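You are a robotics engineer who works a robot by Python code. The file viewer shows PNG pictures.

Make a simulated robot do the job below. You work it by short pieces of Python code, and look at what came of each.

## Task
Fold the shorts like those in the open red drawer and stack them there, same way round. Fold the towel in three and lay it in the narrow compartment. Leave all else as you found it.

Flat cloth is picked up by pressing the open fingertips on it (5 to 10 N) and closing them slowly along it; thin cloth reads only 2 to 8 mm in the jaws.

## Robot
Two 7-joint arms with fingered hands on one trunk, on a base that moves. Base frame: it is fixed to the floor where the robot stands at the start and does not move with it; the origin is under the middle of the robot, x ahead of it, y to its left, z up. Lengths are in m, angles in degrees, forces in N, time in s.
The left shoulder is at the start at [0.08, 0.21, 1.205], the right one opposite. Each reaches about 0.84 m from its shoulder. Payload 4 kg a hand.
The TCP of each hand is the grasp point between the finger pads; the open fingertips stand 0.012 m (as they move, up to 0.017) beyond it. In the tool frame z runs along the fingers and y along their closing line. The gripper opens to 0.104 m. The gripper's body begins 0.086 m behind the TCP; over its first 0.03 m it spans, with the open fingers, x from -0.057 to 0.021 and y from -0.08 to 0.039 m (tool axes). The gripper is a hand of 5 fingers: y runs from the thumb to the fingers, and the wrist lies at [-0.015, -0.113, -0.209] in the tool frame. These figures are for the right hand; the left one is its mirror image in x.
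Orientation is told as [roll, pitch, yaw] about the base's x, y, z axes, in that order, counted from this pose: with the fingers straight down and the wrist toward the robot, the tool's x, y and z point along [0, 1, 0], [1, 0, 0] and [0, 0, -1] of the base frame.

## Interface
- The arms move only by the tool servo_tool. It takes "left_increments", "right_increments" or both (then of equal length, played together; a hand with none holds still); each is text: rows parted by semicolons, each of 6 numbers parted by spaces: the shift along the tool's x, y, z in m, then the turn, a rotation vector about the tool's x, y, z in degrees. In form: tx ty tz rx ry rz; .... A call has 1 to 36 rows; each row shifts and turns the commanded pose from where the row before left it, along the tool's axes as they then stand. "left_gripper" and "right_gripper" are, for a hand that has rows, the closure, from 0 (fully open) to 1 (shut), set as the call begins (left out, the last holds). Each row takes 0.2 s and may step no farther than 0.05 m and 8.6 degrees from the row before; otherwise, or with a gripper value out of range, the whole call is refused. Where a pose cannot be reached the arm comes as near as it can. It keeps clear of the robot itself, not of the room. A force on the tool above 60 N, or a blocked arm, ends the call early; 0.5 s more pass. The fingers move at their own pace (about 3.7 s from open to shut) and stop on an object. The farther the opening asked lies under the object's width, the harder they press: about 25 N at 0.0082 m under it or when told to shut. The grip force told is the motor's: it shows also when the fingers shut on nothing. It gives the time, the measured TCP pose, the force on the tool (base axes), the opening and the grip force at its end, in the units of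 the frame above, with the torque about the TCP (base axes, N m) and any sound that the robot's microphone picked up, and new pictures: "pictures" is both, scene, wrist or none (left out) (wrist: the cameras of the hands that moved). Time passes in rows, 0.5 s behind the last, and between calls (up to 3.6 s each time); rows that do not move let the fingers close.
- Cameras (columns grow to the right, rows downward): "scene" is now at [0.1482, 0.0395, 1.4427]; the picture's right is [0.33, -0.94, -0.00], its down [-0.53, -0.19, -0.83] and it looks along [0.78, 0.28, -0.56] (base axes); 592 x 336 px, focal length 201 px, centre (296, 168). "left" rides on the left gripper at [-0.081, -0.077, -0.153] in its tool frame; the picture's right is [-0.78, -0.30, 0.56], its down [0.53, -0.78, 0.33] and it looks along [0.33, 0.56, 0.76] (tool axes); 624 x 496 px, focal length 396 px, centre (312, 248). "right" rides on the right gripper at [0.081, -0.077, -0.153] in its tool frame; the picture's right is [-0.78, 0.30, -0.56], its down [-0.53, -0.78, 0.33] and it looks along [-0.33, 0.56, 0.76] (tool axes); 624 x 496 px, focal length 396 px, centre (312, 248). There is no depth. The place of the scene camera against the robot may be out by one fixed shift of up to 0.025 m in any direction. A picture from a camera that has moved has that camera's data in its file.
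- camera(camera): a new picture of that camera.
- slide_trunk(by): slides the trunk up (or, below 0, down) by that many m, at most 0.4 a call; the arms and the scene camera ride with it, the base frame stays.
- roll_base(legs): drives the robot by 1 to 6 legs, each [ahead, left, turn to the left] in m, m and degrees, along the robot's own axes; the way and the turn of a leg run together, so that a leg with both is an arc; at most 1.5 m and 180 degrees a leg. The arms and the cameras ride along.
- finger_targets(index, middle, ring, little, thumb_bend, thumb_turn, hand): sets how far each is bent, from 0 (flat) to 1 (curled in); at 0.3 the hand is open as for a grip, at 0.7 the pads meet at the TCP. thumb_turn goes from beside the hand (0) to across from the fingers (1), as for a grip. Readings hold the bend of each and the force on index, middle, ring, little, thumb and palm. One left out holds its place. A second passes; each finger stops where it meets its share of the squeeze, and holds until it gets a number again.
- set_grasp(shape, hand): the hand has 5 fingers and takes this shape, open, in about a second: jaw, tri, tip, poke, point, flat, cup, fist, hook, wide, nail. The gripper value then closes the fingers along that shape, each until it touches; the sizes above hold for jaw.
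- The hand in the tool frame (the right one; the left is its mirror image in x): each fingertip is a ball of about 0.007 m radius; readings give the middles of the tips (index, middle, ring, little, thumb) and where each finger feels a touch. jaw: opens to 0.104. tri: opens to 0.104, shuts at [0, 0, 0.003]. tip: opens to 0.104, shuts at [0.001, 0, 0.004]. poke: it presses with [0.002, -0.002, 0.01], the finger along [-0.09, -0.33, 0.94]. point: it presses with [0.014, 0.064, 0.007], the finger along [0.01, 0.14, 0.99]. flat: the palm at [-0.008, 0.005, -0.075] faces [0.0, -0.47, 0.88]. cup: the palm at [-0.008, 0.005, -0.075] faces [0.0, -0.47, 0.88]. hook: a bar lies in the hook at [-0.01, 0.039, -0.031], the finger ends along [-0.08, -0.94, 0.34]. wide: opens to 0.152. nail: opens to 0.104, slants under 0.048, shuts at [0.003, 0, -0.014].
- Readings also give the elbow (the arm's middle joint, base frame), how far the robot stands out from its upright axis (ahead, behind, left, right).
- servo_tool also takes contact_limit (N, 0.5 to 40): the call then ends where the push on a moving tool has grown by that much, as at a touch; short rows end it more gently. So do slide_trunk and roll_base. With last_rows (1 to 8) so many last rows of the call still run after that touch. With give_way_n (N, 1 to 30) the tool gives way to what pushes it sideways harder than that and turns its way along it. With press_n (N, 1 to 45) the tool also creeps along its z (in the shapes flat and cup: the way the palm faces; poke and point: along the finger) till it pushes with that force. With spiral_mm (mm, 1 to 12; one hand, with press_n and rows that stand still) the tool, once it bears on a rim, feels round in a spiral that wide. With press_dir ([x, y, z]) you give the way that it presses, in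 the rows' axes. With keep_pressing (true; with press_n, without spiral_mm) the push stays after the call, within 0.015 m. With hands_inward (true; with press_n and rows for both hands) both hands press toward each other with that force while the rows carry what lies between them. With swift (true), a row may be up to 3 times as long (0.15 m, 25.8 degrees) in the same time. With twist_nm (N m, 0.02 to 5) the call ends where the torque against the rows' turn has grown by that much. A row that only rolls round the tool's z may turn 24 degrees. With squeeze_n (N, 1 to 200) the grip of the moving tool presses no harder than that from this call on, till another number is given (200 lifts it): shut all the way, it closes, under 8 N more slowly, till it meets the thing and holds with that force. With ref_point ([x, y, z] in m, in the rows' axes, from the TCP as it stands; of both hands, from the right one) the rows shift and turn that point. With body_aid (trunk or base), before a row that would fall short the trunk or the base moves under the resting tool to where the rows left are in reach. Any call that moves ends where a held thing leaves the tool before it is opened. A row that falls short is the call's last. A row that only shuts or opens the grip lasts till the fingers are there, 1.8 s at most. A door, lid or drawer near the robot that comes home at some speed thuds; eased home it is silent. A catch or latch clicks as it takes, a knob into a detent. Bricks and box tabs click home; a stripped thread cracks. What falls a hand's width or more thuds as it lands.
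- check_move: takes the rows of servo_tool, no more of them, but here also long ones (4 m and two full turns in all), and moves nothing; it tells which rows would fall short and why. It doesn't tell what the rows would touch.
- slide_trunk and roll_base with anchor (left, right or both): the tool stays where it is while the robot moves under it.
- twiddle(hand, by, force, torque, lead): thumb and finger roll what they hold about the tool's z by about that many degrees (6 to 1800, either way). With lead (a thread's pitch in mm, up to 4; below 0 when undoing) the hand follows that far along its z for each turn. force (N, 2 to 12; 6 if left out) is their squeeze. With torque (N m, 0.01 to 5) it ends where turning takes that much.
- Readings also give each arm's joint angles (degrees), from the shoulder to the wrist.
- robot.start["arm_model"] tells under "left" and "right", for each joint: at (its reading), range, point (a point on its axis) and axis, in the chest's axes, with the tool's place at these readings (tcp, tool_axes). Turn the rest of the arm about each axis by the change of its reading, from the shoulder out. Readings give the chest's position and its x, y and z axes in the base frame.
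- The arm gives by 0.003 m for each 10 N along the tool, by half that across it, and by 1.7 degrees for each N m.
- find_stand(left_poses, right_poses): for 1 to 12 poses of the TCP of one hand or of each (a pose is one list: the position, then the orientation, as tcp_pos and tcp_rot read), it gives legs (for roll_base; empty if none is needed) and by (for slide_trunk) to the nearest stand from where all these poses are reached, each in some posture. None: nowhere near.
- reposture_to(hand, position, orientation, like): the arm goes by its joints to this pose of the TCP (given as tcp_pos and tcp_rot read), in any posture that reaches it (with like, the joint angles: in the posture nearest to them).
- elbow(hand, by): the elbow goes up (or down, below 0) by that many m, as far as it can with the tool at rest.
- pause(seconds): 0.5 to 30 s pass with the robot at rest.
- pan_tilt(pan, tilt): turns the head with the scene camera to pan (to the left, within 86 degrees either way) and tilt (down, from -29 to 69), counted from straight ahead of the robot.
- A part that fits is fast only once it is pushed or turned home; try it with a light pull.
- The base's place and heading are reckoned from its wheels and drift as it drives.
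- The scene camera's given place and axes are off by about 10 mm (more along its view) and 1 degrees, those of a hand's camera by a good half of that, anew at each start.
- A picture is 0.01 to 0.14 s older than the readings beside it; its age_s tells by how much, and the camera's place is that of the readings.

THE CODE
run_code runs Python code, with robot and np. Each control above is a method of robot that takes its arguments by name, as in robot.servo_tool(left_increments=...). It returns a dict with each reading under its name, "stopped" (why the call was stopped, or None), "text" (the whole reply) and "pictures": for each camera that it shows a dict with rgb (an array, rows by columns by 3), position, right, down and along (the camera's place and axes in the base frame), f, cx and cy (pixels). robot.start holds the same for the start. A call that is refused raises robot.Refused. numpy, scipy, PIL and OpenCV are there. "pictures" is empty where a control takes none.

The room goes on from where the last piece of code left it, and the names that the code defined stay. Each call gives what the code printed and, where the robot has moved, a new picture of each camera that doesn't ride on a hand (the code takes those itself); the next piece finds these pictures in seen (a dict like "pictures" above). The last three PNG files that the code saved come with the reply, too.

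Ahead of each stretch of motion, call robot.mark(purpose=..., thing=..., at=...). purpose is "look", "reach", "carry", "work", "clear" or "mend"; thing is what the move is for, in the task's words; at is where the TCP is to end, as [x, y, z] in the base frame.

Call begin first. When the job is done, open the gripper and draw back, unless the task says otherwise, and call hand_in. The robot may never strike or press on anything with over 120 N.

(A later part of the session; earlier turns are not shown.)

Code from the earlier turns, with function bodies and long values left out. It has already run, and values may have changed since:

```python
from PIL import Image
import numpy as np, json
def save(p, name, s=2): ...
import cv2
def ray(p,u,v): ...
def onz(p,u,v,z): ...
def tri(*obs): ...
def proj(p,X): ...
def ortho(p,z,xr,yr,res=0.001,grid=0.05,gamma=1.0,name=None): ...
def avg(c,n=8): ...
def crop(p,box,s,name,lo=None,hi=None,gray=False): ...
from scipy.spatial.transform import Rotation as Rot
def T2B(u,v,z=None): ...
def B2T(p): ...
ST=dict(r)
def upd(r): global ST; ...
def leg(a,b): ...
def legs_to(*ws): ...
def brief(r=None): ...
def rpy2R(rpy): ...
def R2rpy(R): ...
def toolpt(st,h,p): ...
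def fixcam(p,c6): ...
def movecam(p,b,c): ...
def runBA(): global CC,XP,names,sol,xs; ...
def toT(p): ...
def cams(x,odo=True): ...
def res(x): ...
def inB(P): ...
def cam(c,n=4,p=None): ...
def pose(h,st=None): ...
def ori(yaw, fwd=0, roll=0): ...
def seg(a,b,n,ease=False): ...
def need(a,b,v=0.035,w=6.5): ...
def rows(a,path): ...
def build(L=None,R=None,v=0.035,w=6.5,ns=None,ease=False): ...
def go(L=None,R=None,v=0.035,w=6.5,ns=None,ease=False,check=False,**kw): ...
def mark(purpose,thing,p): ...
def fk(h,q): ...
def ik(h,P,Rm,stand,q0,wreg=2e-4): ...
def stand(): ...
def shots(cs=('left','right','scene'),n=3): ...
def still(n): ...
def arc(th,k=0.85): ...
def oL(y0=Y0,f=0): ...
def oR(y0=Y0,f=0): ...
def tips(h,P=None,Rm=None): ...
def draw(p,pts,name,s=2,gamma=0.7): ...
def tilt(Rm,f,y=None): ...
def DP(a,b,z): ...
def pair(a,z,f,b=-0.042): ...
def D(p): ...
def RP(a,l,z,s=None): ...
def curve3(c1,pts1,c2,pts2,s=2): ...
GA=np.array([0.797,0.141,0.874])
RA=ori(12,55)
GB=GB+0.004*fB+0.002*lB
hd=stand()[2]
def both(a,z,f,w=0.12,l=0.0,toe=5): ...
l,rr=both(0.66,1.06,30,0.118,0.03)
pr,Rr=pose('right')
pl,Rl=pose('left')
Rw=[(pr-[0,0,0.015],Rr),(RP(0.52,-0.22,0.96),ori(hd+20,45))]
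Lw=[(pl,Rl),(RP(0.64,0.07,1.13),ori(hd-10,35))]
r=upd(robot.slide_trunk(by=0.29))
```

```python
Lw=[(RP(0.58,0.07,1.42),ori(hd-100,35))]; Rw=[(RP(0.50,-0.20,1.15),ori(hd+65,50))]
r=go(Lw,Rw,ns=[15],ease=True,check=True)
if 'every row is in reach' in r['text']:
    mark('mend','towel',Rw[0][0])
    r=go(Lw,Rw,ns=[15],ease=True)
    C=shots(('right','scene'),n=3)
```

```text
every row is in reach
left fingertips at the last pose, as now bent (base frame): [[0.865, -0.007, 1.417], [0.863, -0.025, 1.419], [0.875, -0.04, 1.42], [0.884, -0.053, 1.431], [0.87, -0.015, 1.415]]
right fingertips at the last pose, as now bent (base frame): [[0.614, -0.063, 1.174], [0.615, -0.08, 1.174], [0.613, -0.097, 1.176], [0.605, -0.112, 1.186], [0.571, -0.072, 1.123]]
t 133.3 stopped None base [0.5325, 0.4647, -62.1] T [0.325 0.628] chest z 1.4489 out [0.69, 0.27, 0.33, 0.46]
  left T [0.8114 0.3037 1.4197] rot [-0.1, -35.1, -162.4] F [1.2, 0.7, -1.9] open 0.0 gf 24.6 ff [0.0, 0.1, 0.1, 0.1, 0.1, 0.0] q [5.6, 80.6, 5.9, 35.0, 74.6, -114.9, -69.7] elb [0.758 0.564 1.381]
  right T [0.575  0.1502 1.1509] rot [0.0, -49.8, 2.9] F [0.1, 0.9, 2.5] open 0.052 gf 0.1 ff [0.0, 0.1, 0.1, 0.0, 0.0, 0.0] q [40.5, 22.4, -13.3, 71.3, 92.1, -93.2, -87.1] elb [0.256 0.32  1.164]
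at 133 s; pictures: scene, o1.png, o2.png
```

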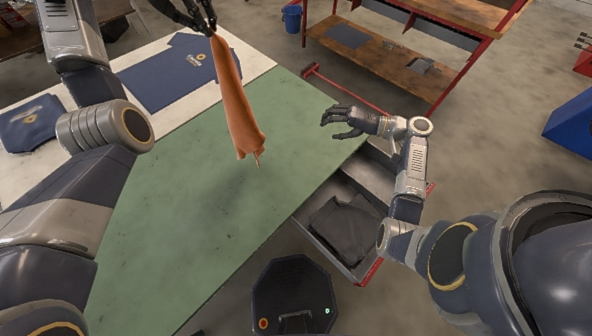

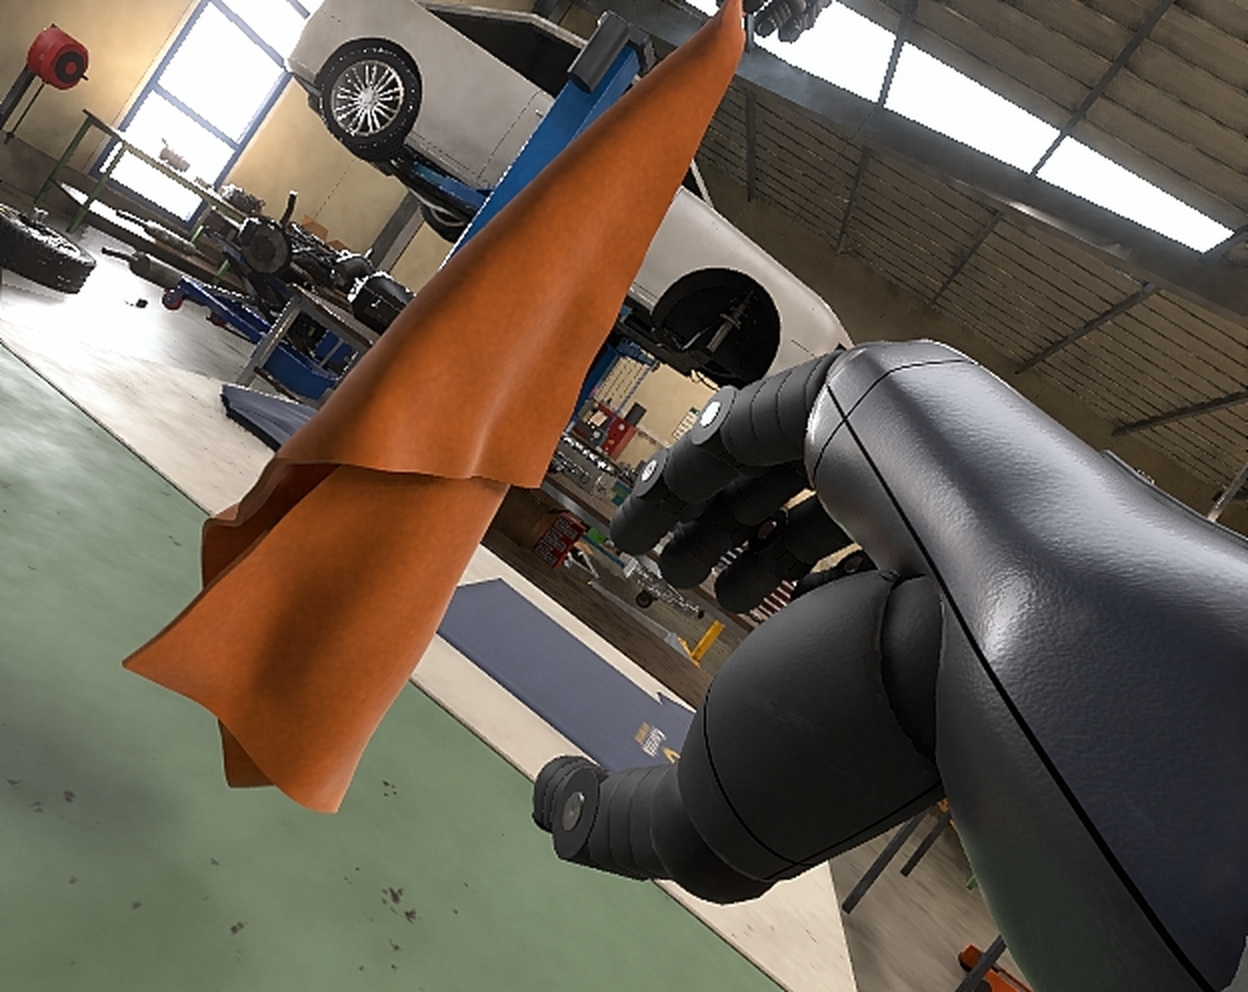

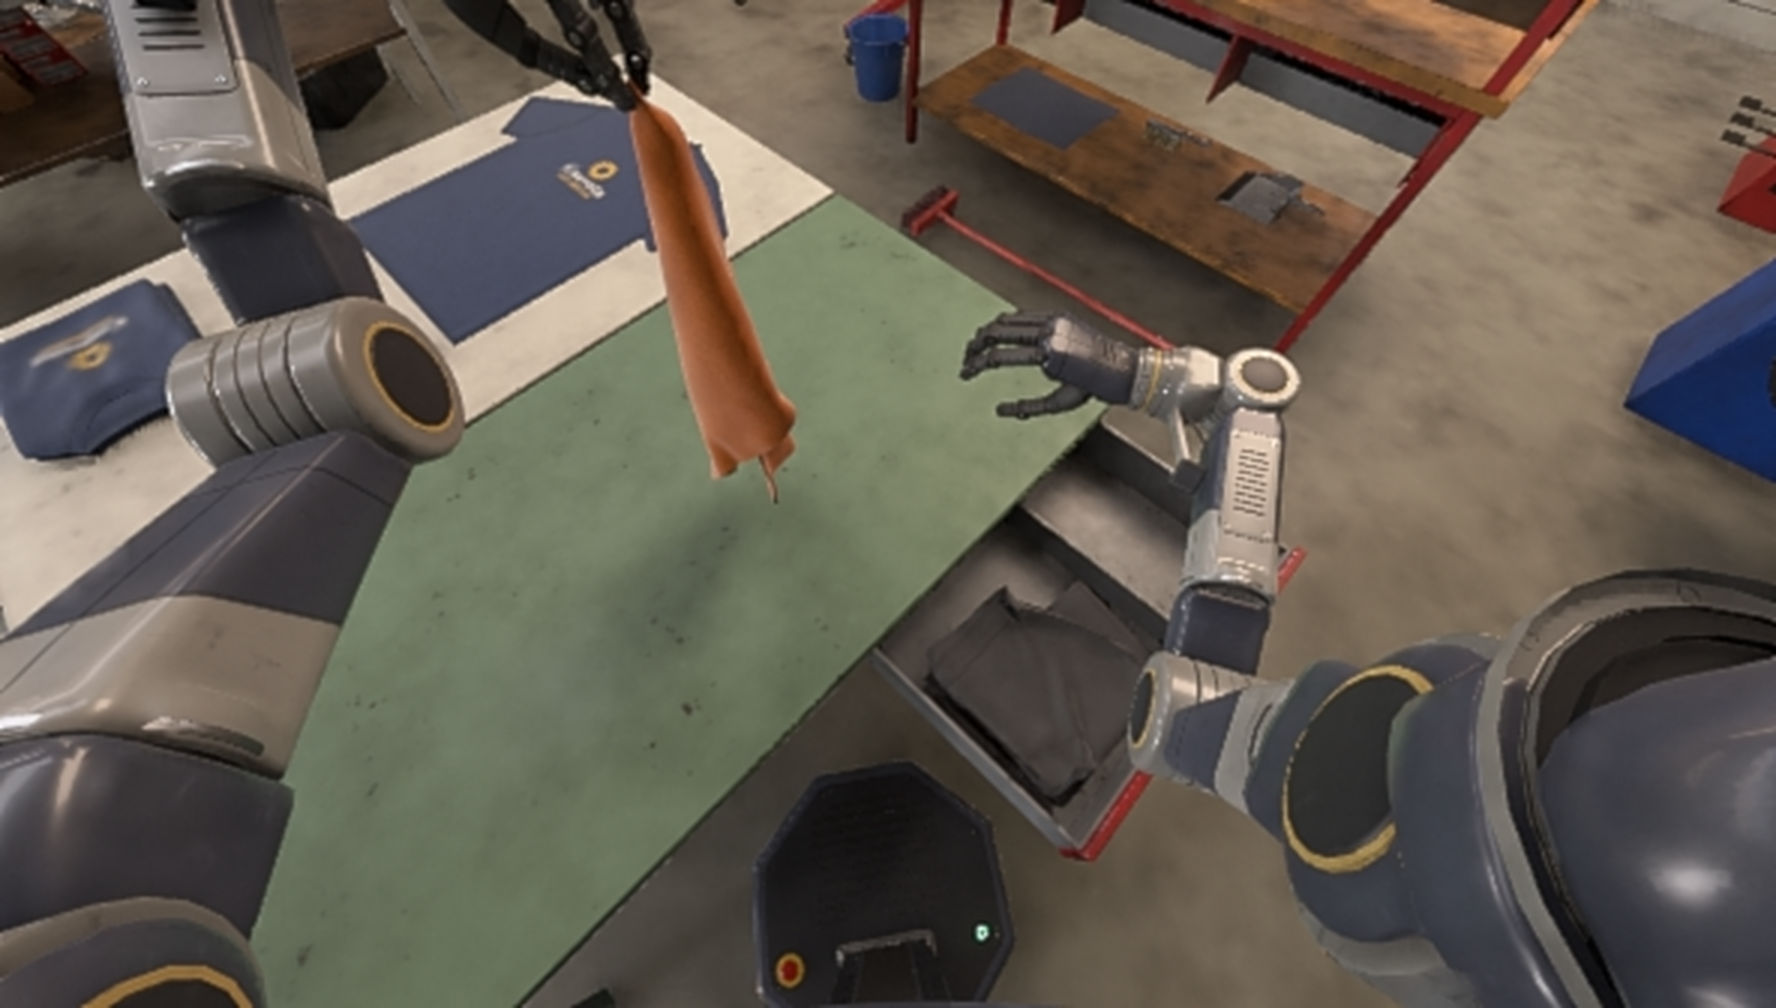

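```python
C=shots(('left','right','scene'),n=6); C_h=C
o,d=ray(C['right'],540/2,486/2)
ts=np.arange(0.33,0.50,0.02); pts=[o+d*t for t in ts]
for i,p in enumerate(pts): print(i,p.round(3),'to B',np.linalg.norm(p-pose('left')[0]).round(3),(proj(C['scene'],p)[0]*3).round(0),(proj(C['left'],p)[0]*2).round(0))
a=cv2.resize(np.asarray(C['scene']['rgb'],np.float32)[20:180,190:300],None,fx=8,fy=8,interpolation=cv2.INTER_CUBIC); a=np.ascontiguousarray(np.clip(a*1.2,0,255).astype(np.uint8))
for i,p in enumerate(pts):
    uv=(proj(C['scene'],p)[0]-[190,20])*8; cv2.circle(a,tuple(int(x) for x in uv),4,(0,0,255),-1); cv2.putText(a,str(i),(int(uv[0]),int(uv[1])-8),0,0.5,(255,255,0),1)
Image.fromarray(a).save('o3.png')
print('lowest corner',tri((C['right'],123/2,663/2),(C['scene'],776/3,501/3)))
```

```text
0 [0.713 0.214 1.153] to B 0.298 [847. 357.] [969. 836.]
1 [0.733 0.217 1.151] to B 0.293 [831. 351.] [965. 878.]
2 [0.752 0.221 1.149] to B 0.289 [816. 346.] [960. 923.]
3 [0.772 0.224 1.147] to B 0.287 [801. 340.] [955. 970.]
4 [0.791 0.228 1.144] to B 0.286 [786. 335.] [ 949. 1021.]
5 [0.811 0.231 1.142] to B 0.287 [772. 330.] [ 944. 1075.]
6 [0.831 0.235 1.14 ] to B 0.289 [757. 325.] [ 937. 1133.]
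7 [0.85  0.238 1.137] to B 0.292 [743. 320.] [ 931. 1196.]
8 [0.87  0.242 1.135] to B 0.297 [730. 315.] [ 923. 1264.]
lowest corner (array([0.7429, 0.3321, 0.9628]), [0.0012, 0.0012])
at 137 s; pictures: o1.png, o2.png, o3.png
```

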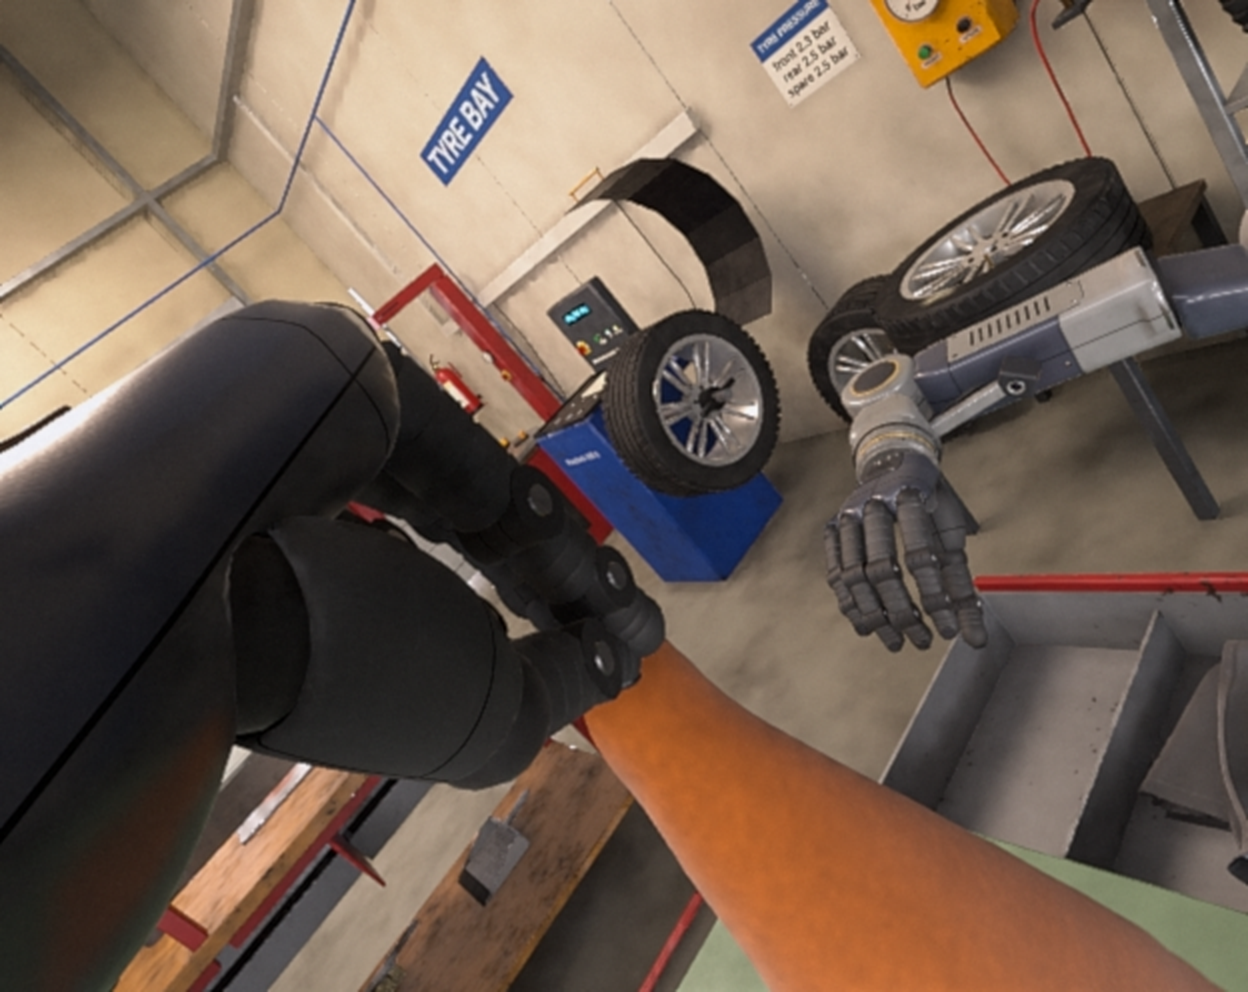

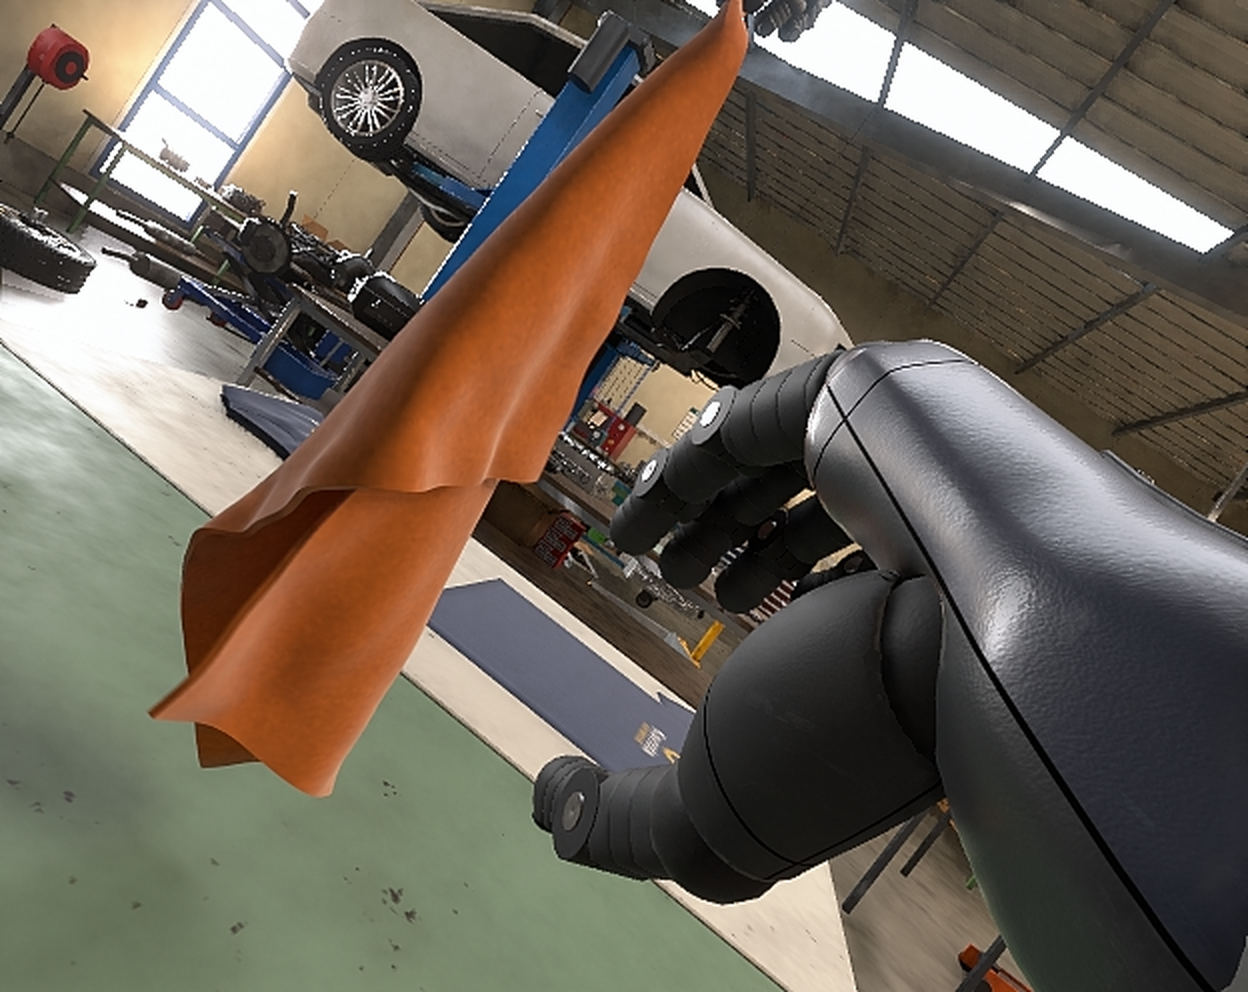

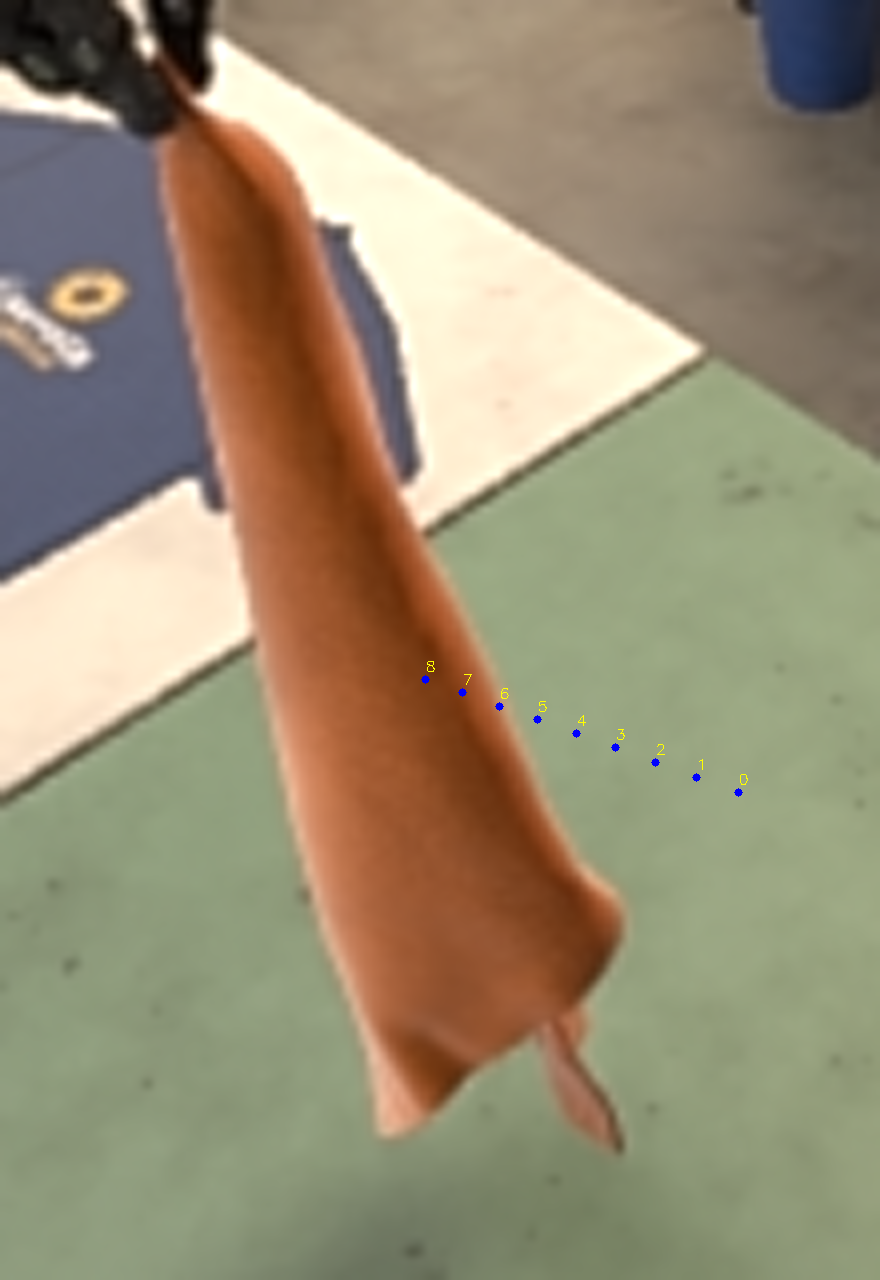

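```python
def shake(psi,down=0):
    p=np.radians(psi); z=np.array([np.cos(p),np.sin(p),0]); x=np.array([0,0,1.]); y=np.cross(z,x)
    M=np.stack([x,y,z],1); return Rot.from_rotvec(-np.radians(down)*y).as_matrix()@M
print(shake(0,20).round(2))
for a,l,yw in ((0.42,-0.03,-140),(0.40,-0.05,-150),(0.44,0.0,-135)):
    q,e,er,el=ik('left',RP(a,l,1.41),ori(hd+yw,35),stand(),np.array(ST['left_joint angles'])); print('L',a,l,yw,q.round(0),round(e,4),round(er,1),el.round(2))
for a,l,ps,dn in ((0.46,-0.09,135,0),(0.46,-0.09,135,15),(0.46,-0.09,120,0),(0.52,-0.16,125,0),(0.44,-0.09,145,0)):
    q,e,er,el=ik('right',RP(a,l,1.14),shake(hd+ps,dn),stand(),np.array(ST['right_joint angles'])); print('R',a,l,ps,dn,q.round(0),round(e,4),round(er,1),el.round(2))
Lw=[(RP(0.41,-0.02,1.41),ori(hd-142,35))]; Rw=[(RP(0.47,-0.20,1.14),shake(hd+120,0))]
r=go(Lw,Rw,ns=[20],ease=True,check=True)
```

```text
[[ 0.34  0.    0.94]
 [ 0.   -1.    0.  ]
 [ 0.94  0.   -0.34]]
L 0.42 -0.03 -140 [   5.   81.  -49.   48.  133. -113.  -73.] 0.0 0.0 [0.77 0.58 1.39]
L 0.4 -0.05 -150 [   3.   92.  -77.   42.  157. -113.  -86.] 0.0001 0.0 [0.77 0.57 1.46]
L 0.44 0.0 -135 [  10.   81.  -49.   48.  133. -113.  -73.] 0.0 0.0 [0.78 0.6  1.39]
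R 0.46 -0.09 135 0 [  20.   40.  -20.   32.   97. -106.  -20.] 0.0 0.0 [0.33 0.26 1.21]
R 0.46 -0.09 135 15 [  24.   37.  -23.   47.   90. -102.  -20.] 0.0 0.0 [0.31 0.26 1.2 ]
R 0.46 -0.09 120 0 [ 28.  26. -20.  53.  98. -95. -13.] 0.0 0.0 [0.28 0.31 1.17]
R 0.52 -0.16 125 0 [  22.   55.  -14.    4.   93. -106.  -32.] 0.0012 0.4 [0.35 0.21 1.26]
R 0.44 -0.09 145 0 [  17.   44.  -23.   25.   97. -113.  -25.] 0.0 0.0 [0.35 0.25 1.22]
every row is in reach
left fingertips at the last pose, as now bent (base frame): [[0.71, 0.099, 1.406], [0.696, 0.087, 1.408], [0.696, 0.068, 1.409], [0.693, 0.052, 1.421], [0.708, 0.09, 1.405]]
right fingertips at the last pose, as now bent (base frame): [[0.606, -0.058, 1.146], [0.606, -0.058, 1.129], [0.604, -0.062, 1.112], [0.599, -0.074, 1.098], [0.549, -0.024, 1.14]]
at 139 s; pictures: scene
```

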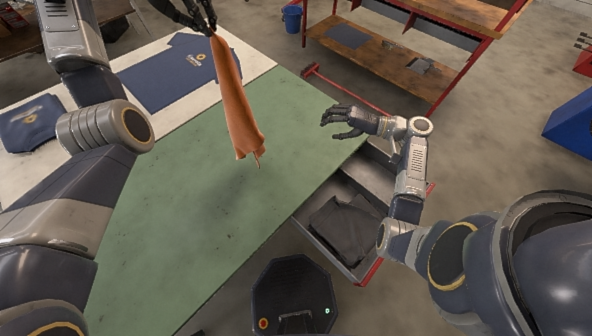

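```python
mark('mend','towel',Rw[0][0])
r=go(Lw,Rw,ns=[20],ease=True)
C=shots(('right','scene'),n=1); C_a=C
```

```text
t 144.5 stopped None base [0.5325, 0.4647, -62.1] T [0.325 0.628] chest z 1.4495 out [0.65, 0.27, 0.33, 0.48]
  left T [0.6221 0.3451 1.4096] rot [-0.1, -34.9, 156.1] F [1.2, 1.6, -1.2] open 0.0 gf 25.4 ff [0.0, 0.0, 0.0, 0.0, 0.1, 0.0] q [6.4, 78.5, -44.8, 52.9, 131.0, -115.0, -69.5] elb [0.768 0.582 1.376]
  right T [0.5514 0.1694 1.1401] rot [90.0, -0.2, -32.0] F [1.4, 1.8, 4.4] open 0.052 gf 0.0 ff [0.0, 0.0, 0.0, 0.1, 0.0, 0.0] q [36.1, 37.2, -17.3, 36.0, 95.1, -107.8, -18.9] elb [0.278 0.252 1.199]
at 145 s; pictures: scene, o1.png, o2.png
```

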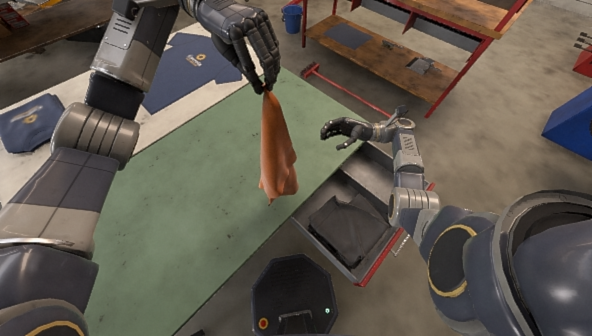

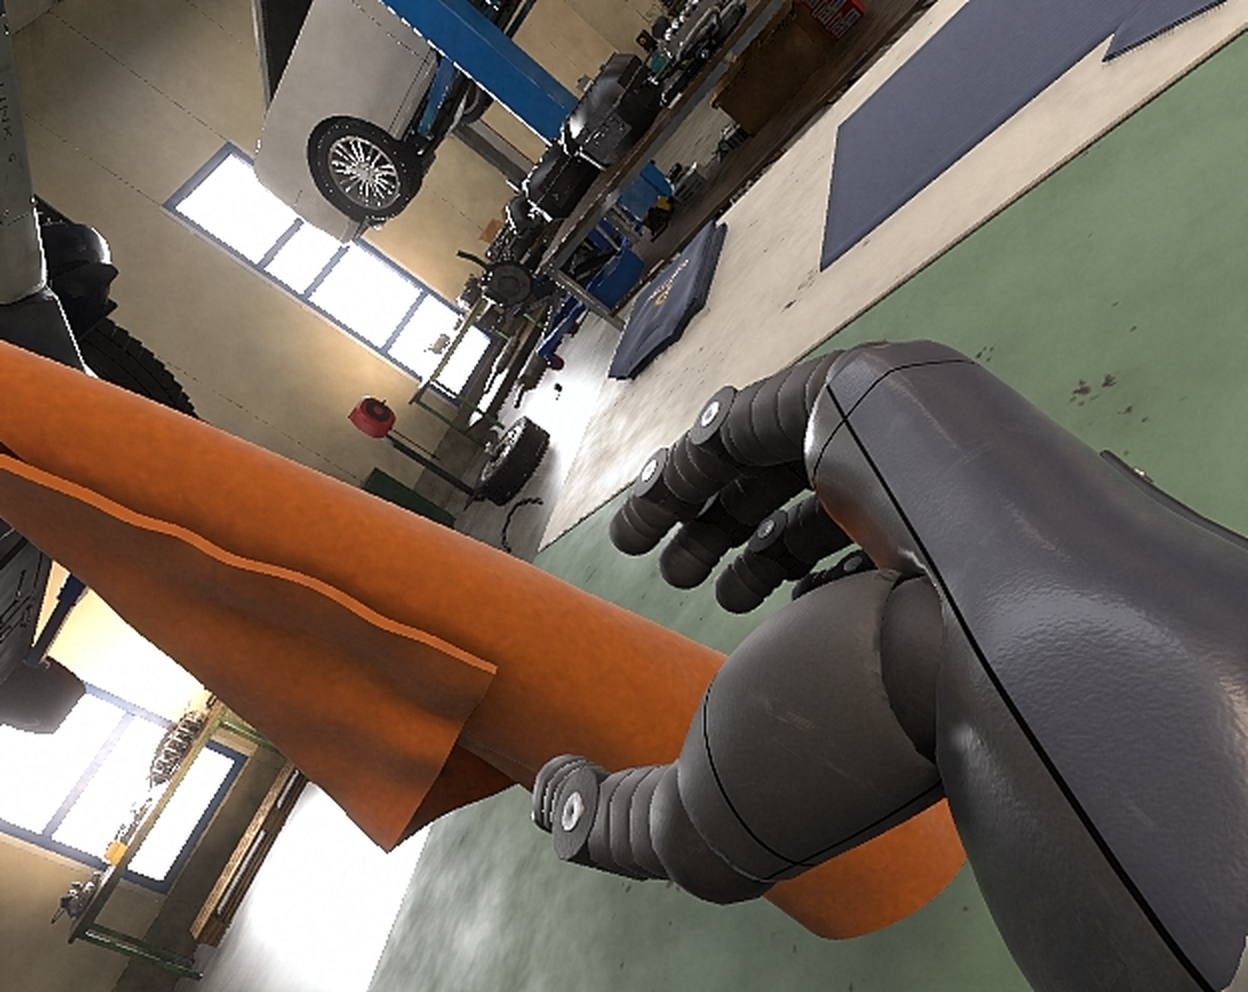

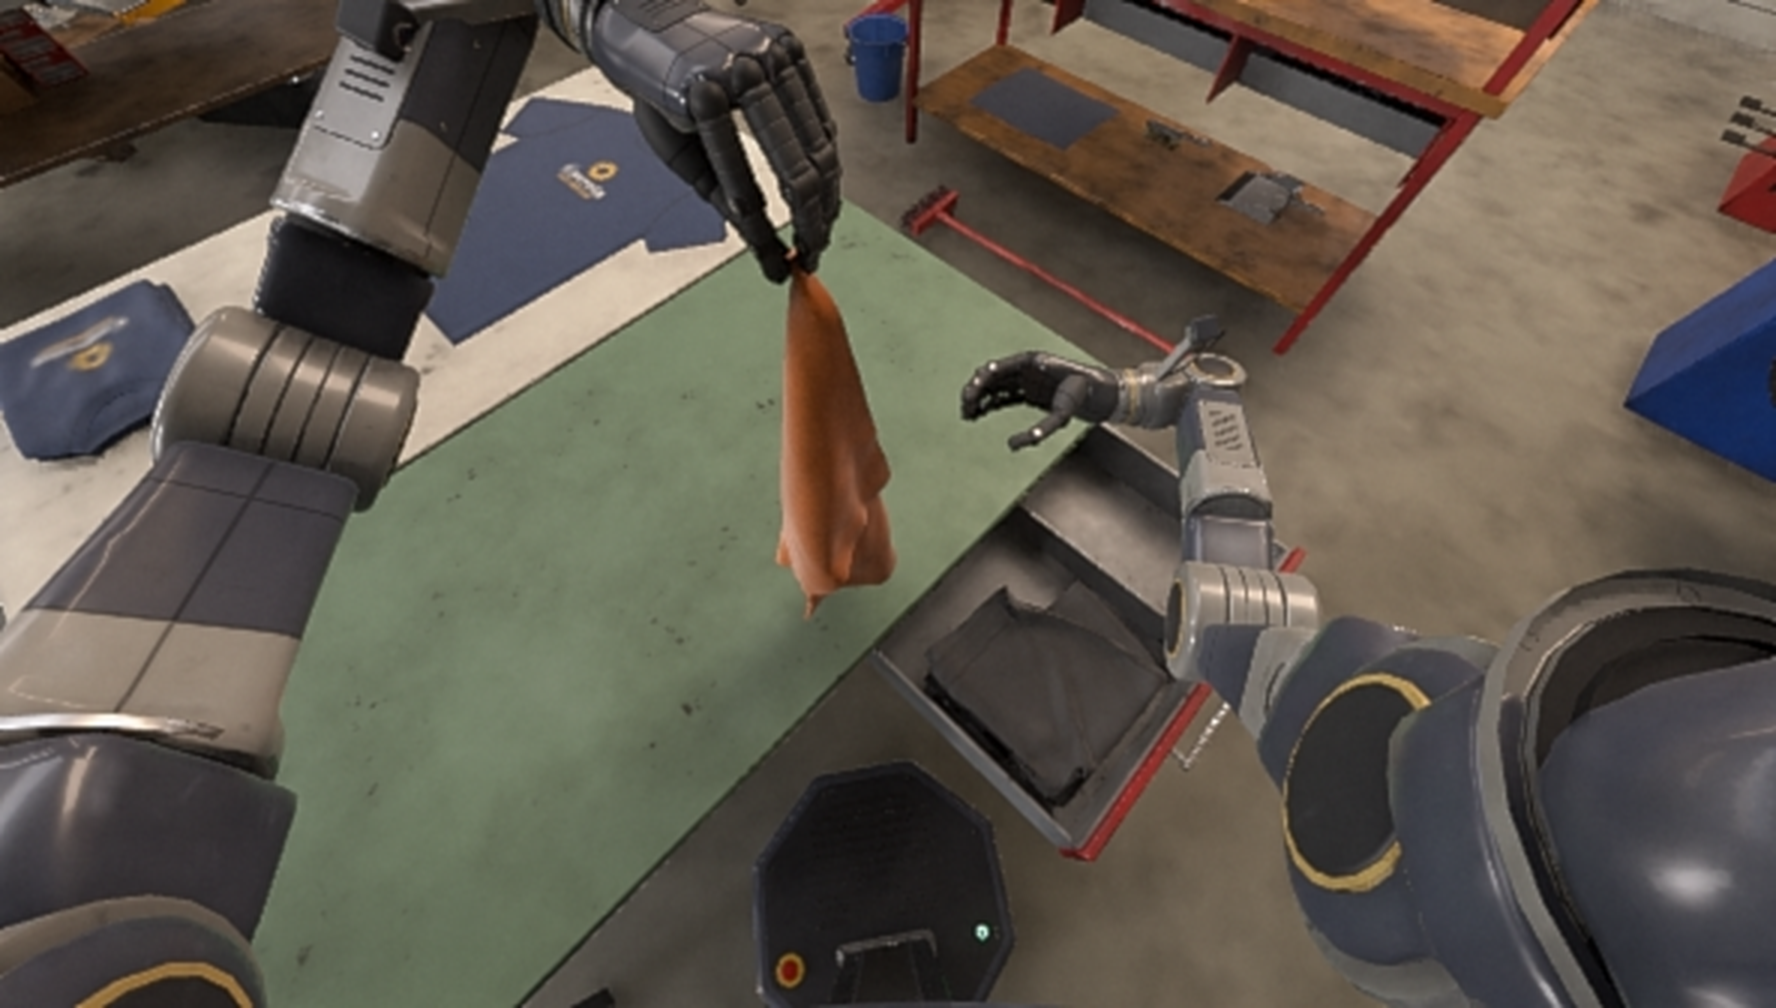

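```python
def toR(p,s=None):
    s=s or stand(); t=np.radians(s[2]); d=np.array(p[:2])-s[:2]; return np.array([d[0]*np.cos(t)+d[1]*np.sin(t),-d[0]*np.sin(t)+d[1]*np.cos(t),p[2]]).round(3)
x=tri((C_a['right'],495/2,670/2),(C_a['scene'],890/3,472/3)); print(x,toR(x[0]))
C=shots(('right','scene'),n=1); C_b=C
crop(C['scene'],(240,70,350,215),8,'o2.png',0,220)
```

```text
(array([0.5971, 0.2804, 1.1274]), [0.0, 0.0]) [ 0.432 -0.087  1.127]
at 148 s; pictures: o1.png, o2.png
```

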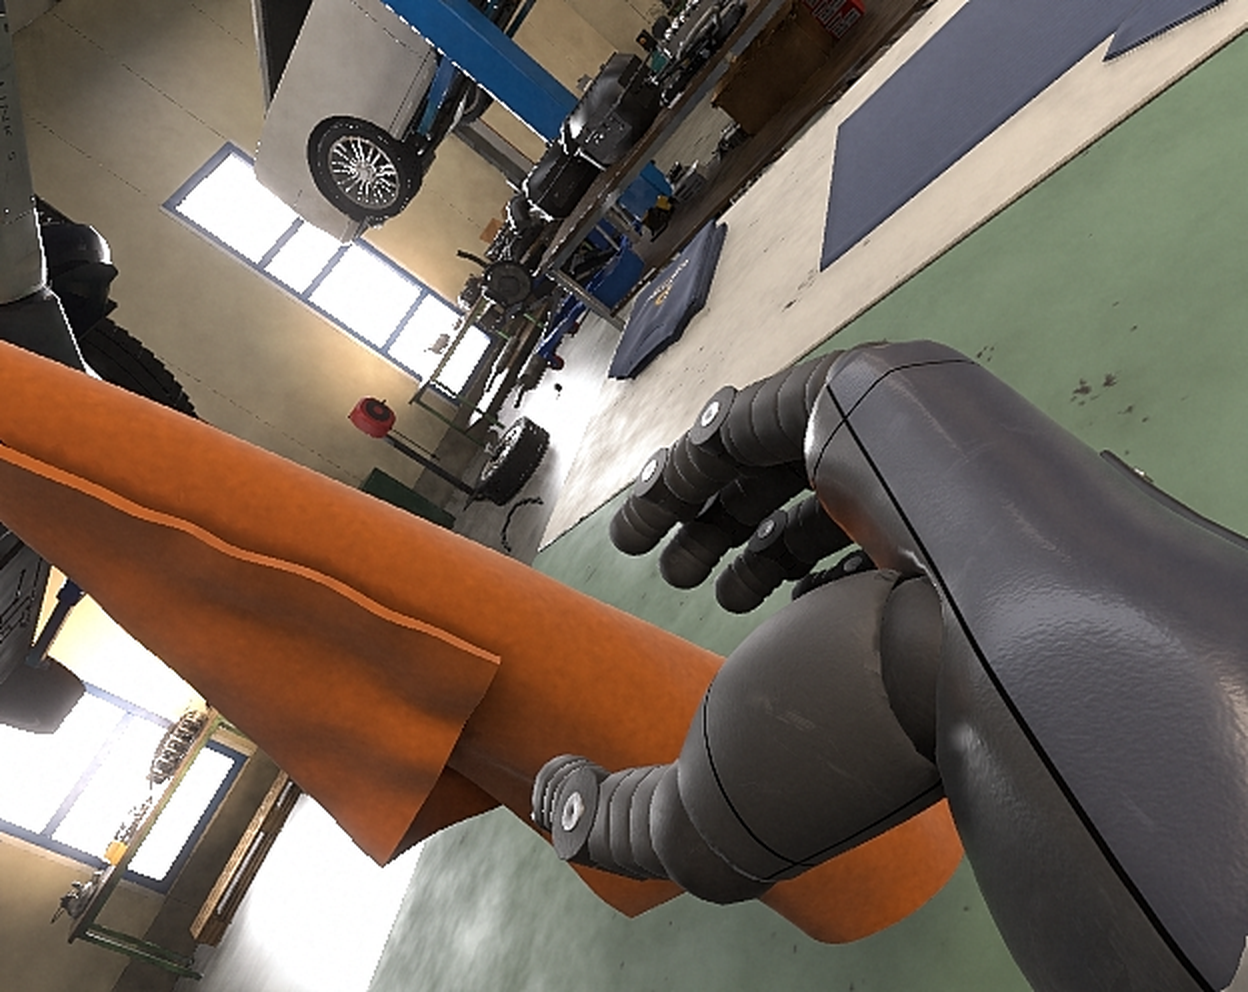

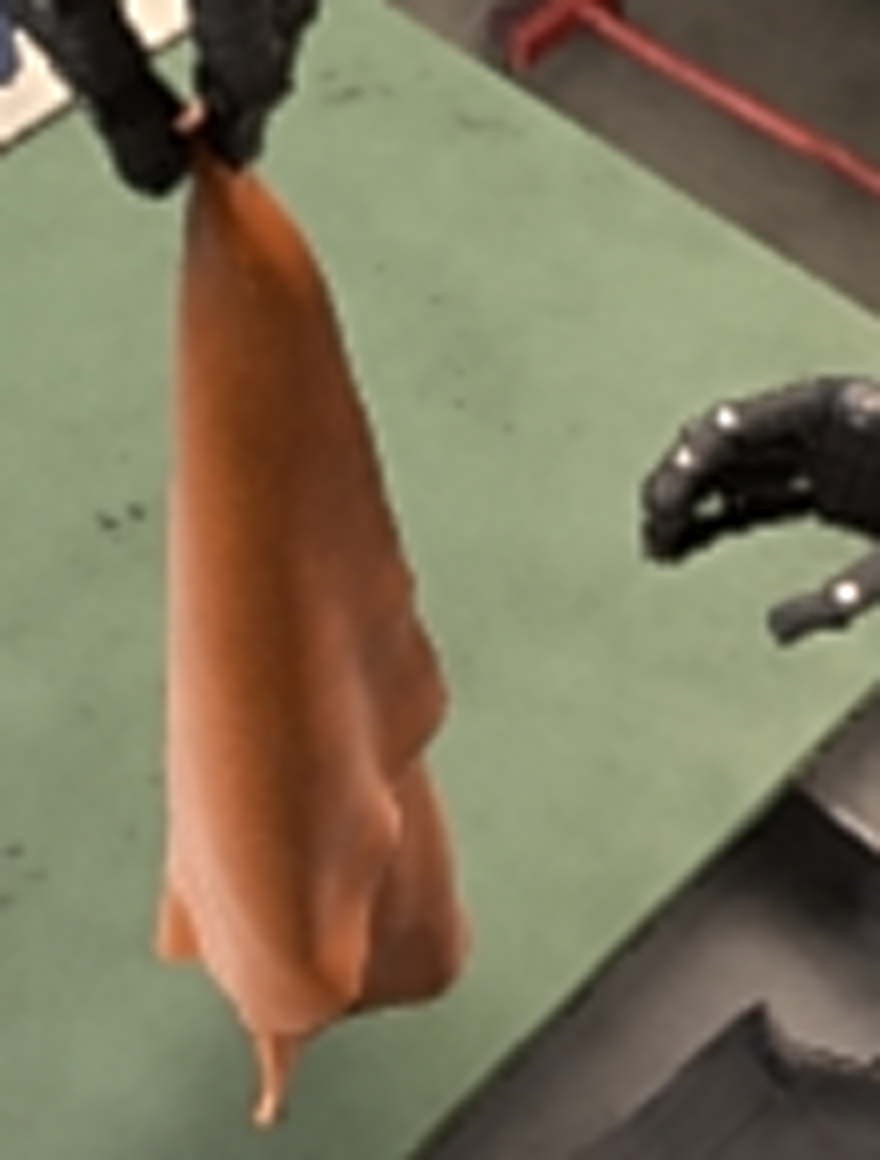

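```python
import inspect
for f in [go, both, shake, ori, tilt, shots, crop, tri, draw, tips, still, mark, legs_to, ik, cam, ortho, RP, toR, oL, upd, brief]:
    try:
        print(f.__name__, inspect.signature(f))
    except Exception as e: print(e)
print(stand(), pose('left'), pose('right'))
C_c = shots(['right','scene','left'])
print(type(C_c))
```

```text
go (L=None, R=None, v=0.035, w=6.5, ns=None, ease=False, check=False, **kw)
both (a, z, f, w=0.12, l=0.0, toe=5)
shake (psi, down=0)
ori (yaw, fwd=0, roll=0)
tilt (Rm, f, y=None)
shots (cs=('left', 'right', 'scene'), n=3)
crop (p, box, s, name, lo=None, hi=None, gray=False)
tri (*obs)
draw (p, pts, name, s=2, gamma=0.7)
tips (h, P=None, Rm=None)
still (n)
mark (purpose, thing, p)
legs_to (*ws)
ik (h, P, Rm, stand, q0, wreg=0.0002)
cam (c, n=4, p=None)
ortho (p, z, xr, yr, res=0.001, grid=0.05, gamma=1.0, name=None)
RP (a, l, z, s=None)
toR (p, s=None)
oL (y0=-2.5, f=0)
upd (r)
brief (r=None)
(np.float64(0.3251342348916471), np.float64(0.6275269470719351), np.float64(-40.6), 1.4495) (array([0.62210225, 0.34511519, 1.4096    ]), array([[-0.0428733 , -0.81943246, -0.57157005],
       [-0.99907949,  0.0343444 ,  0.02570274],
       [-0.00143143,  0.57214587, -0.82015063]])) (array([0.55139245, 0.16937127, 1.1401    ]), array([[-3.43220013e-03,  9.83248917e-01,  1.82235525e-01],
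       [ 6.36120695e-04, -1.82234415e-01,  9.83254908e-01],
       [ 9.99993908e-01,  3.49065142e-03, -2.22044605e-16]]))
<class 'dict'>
at 149 s; pictures: o1.png, o2.png, o3.png
```

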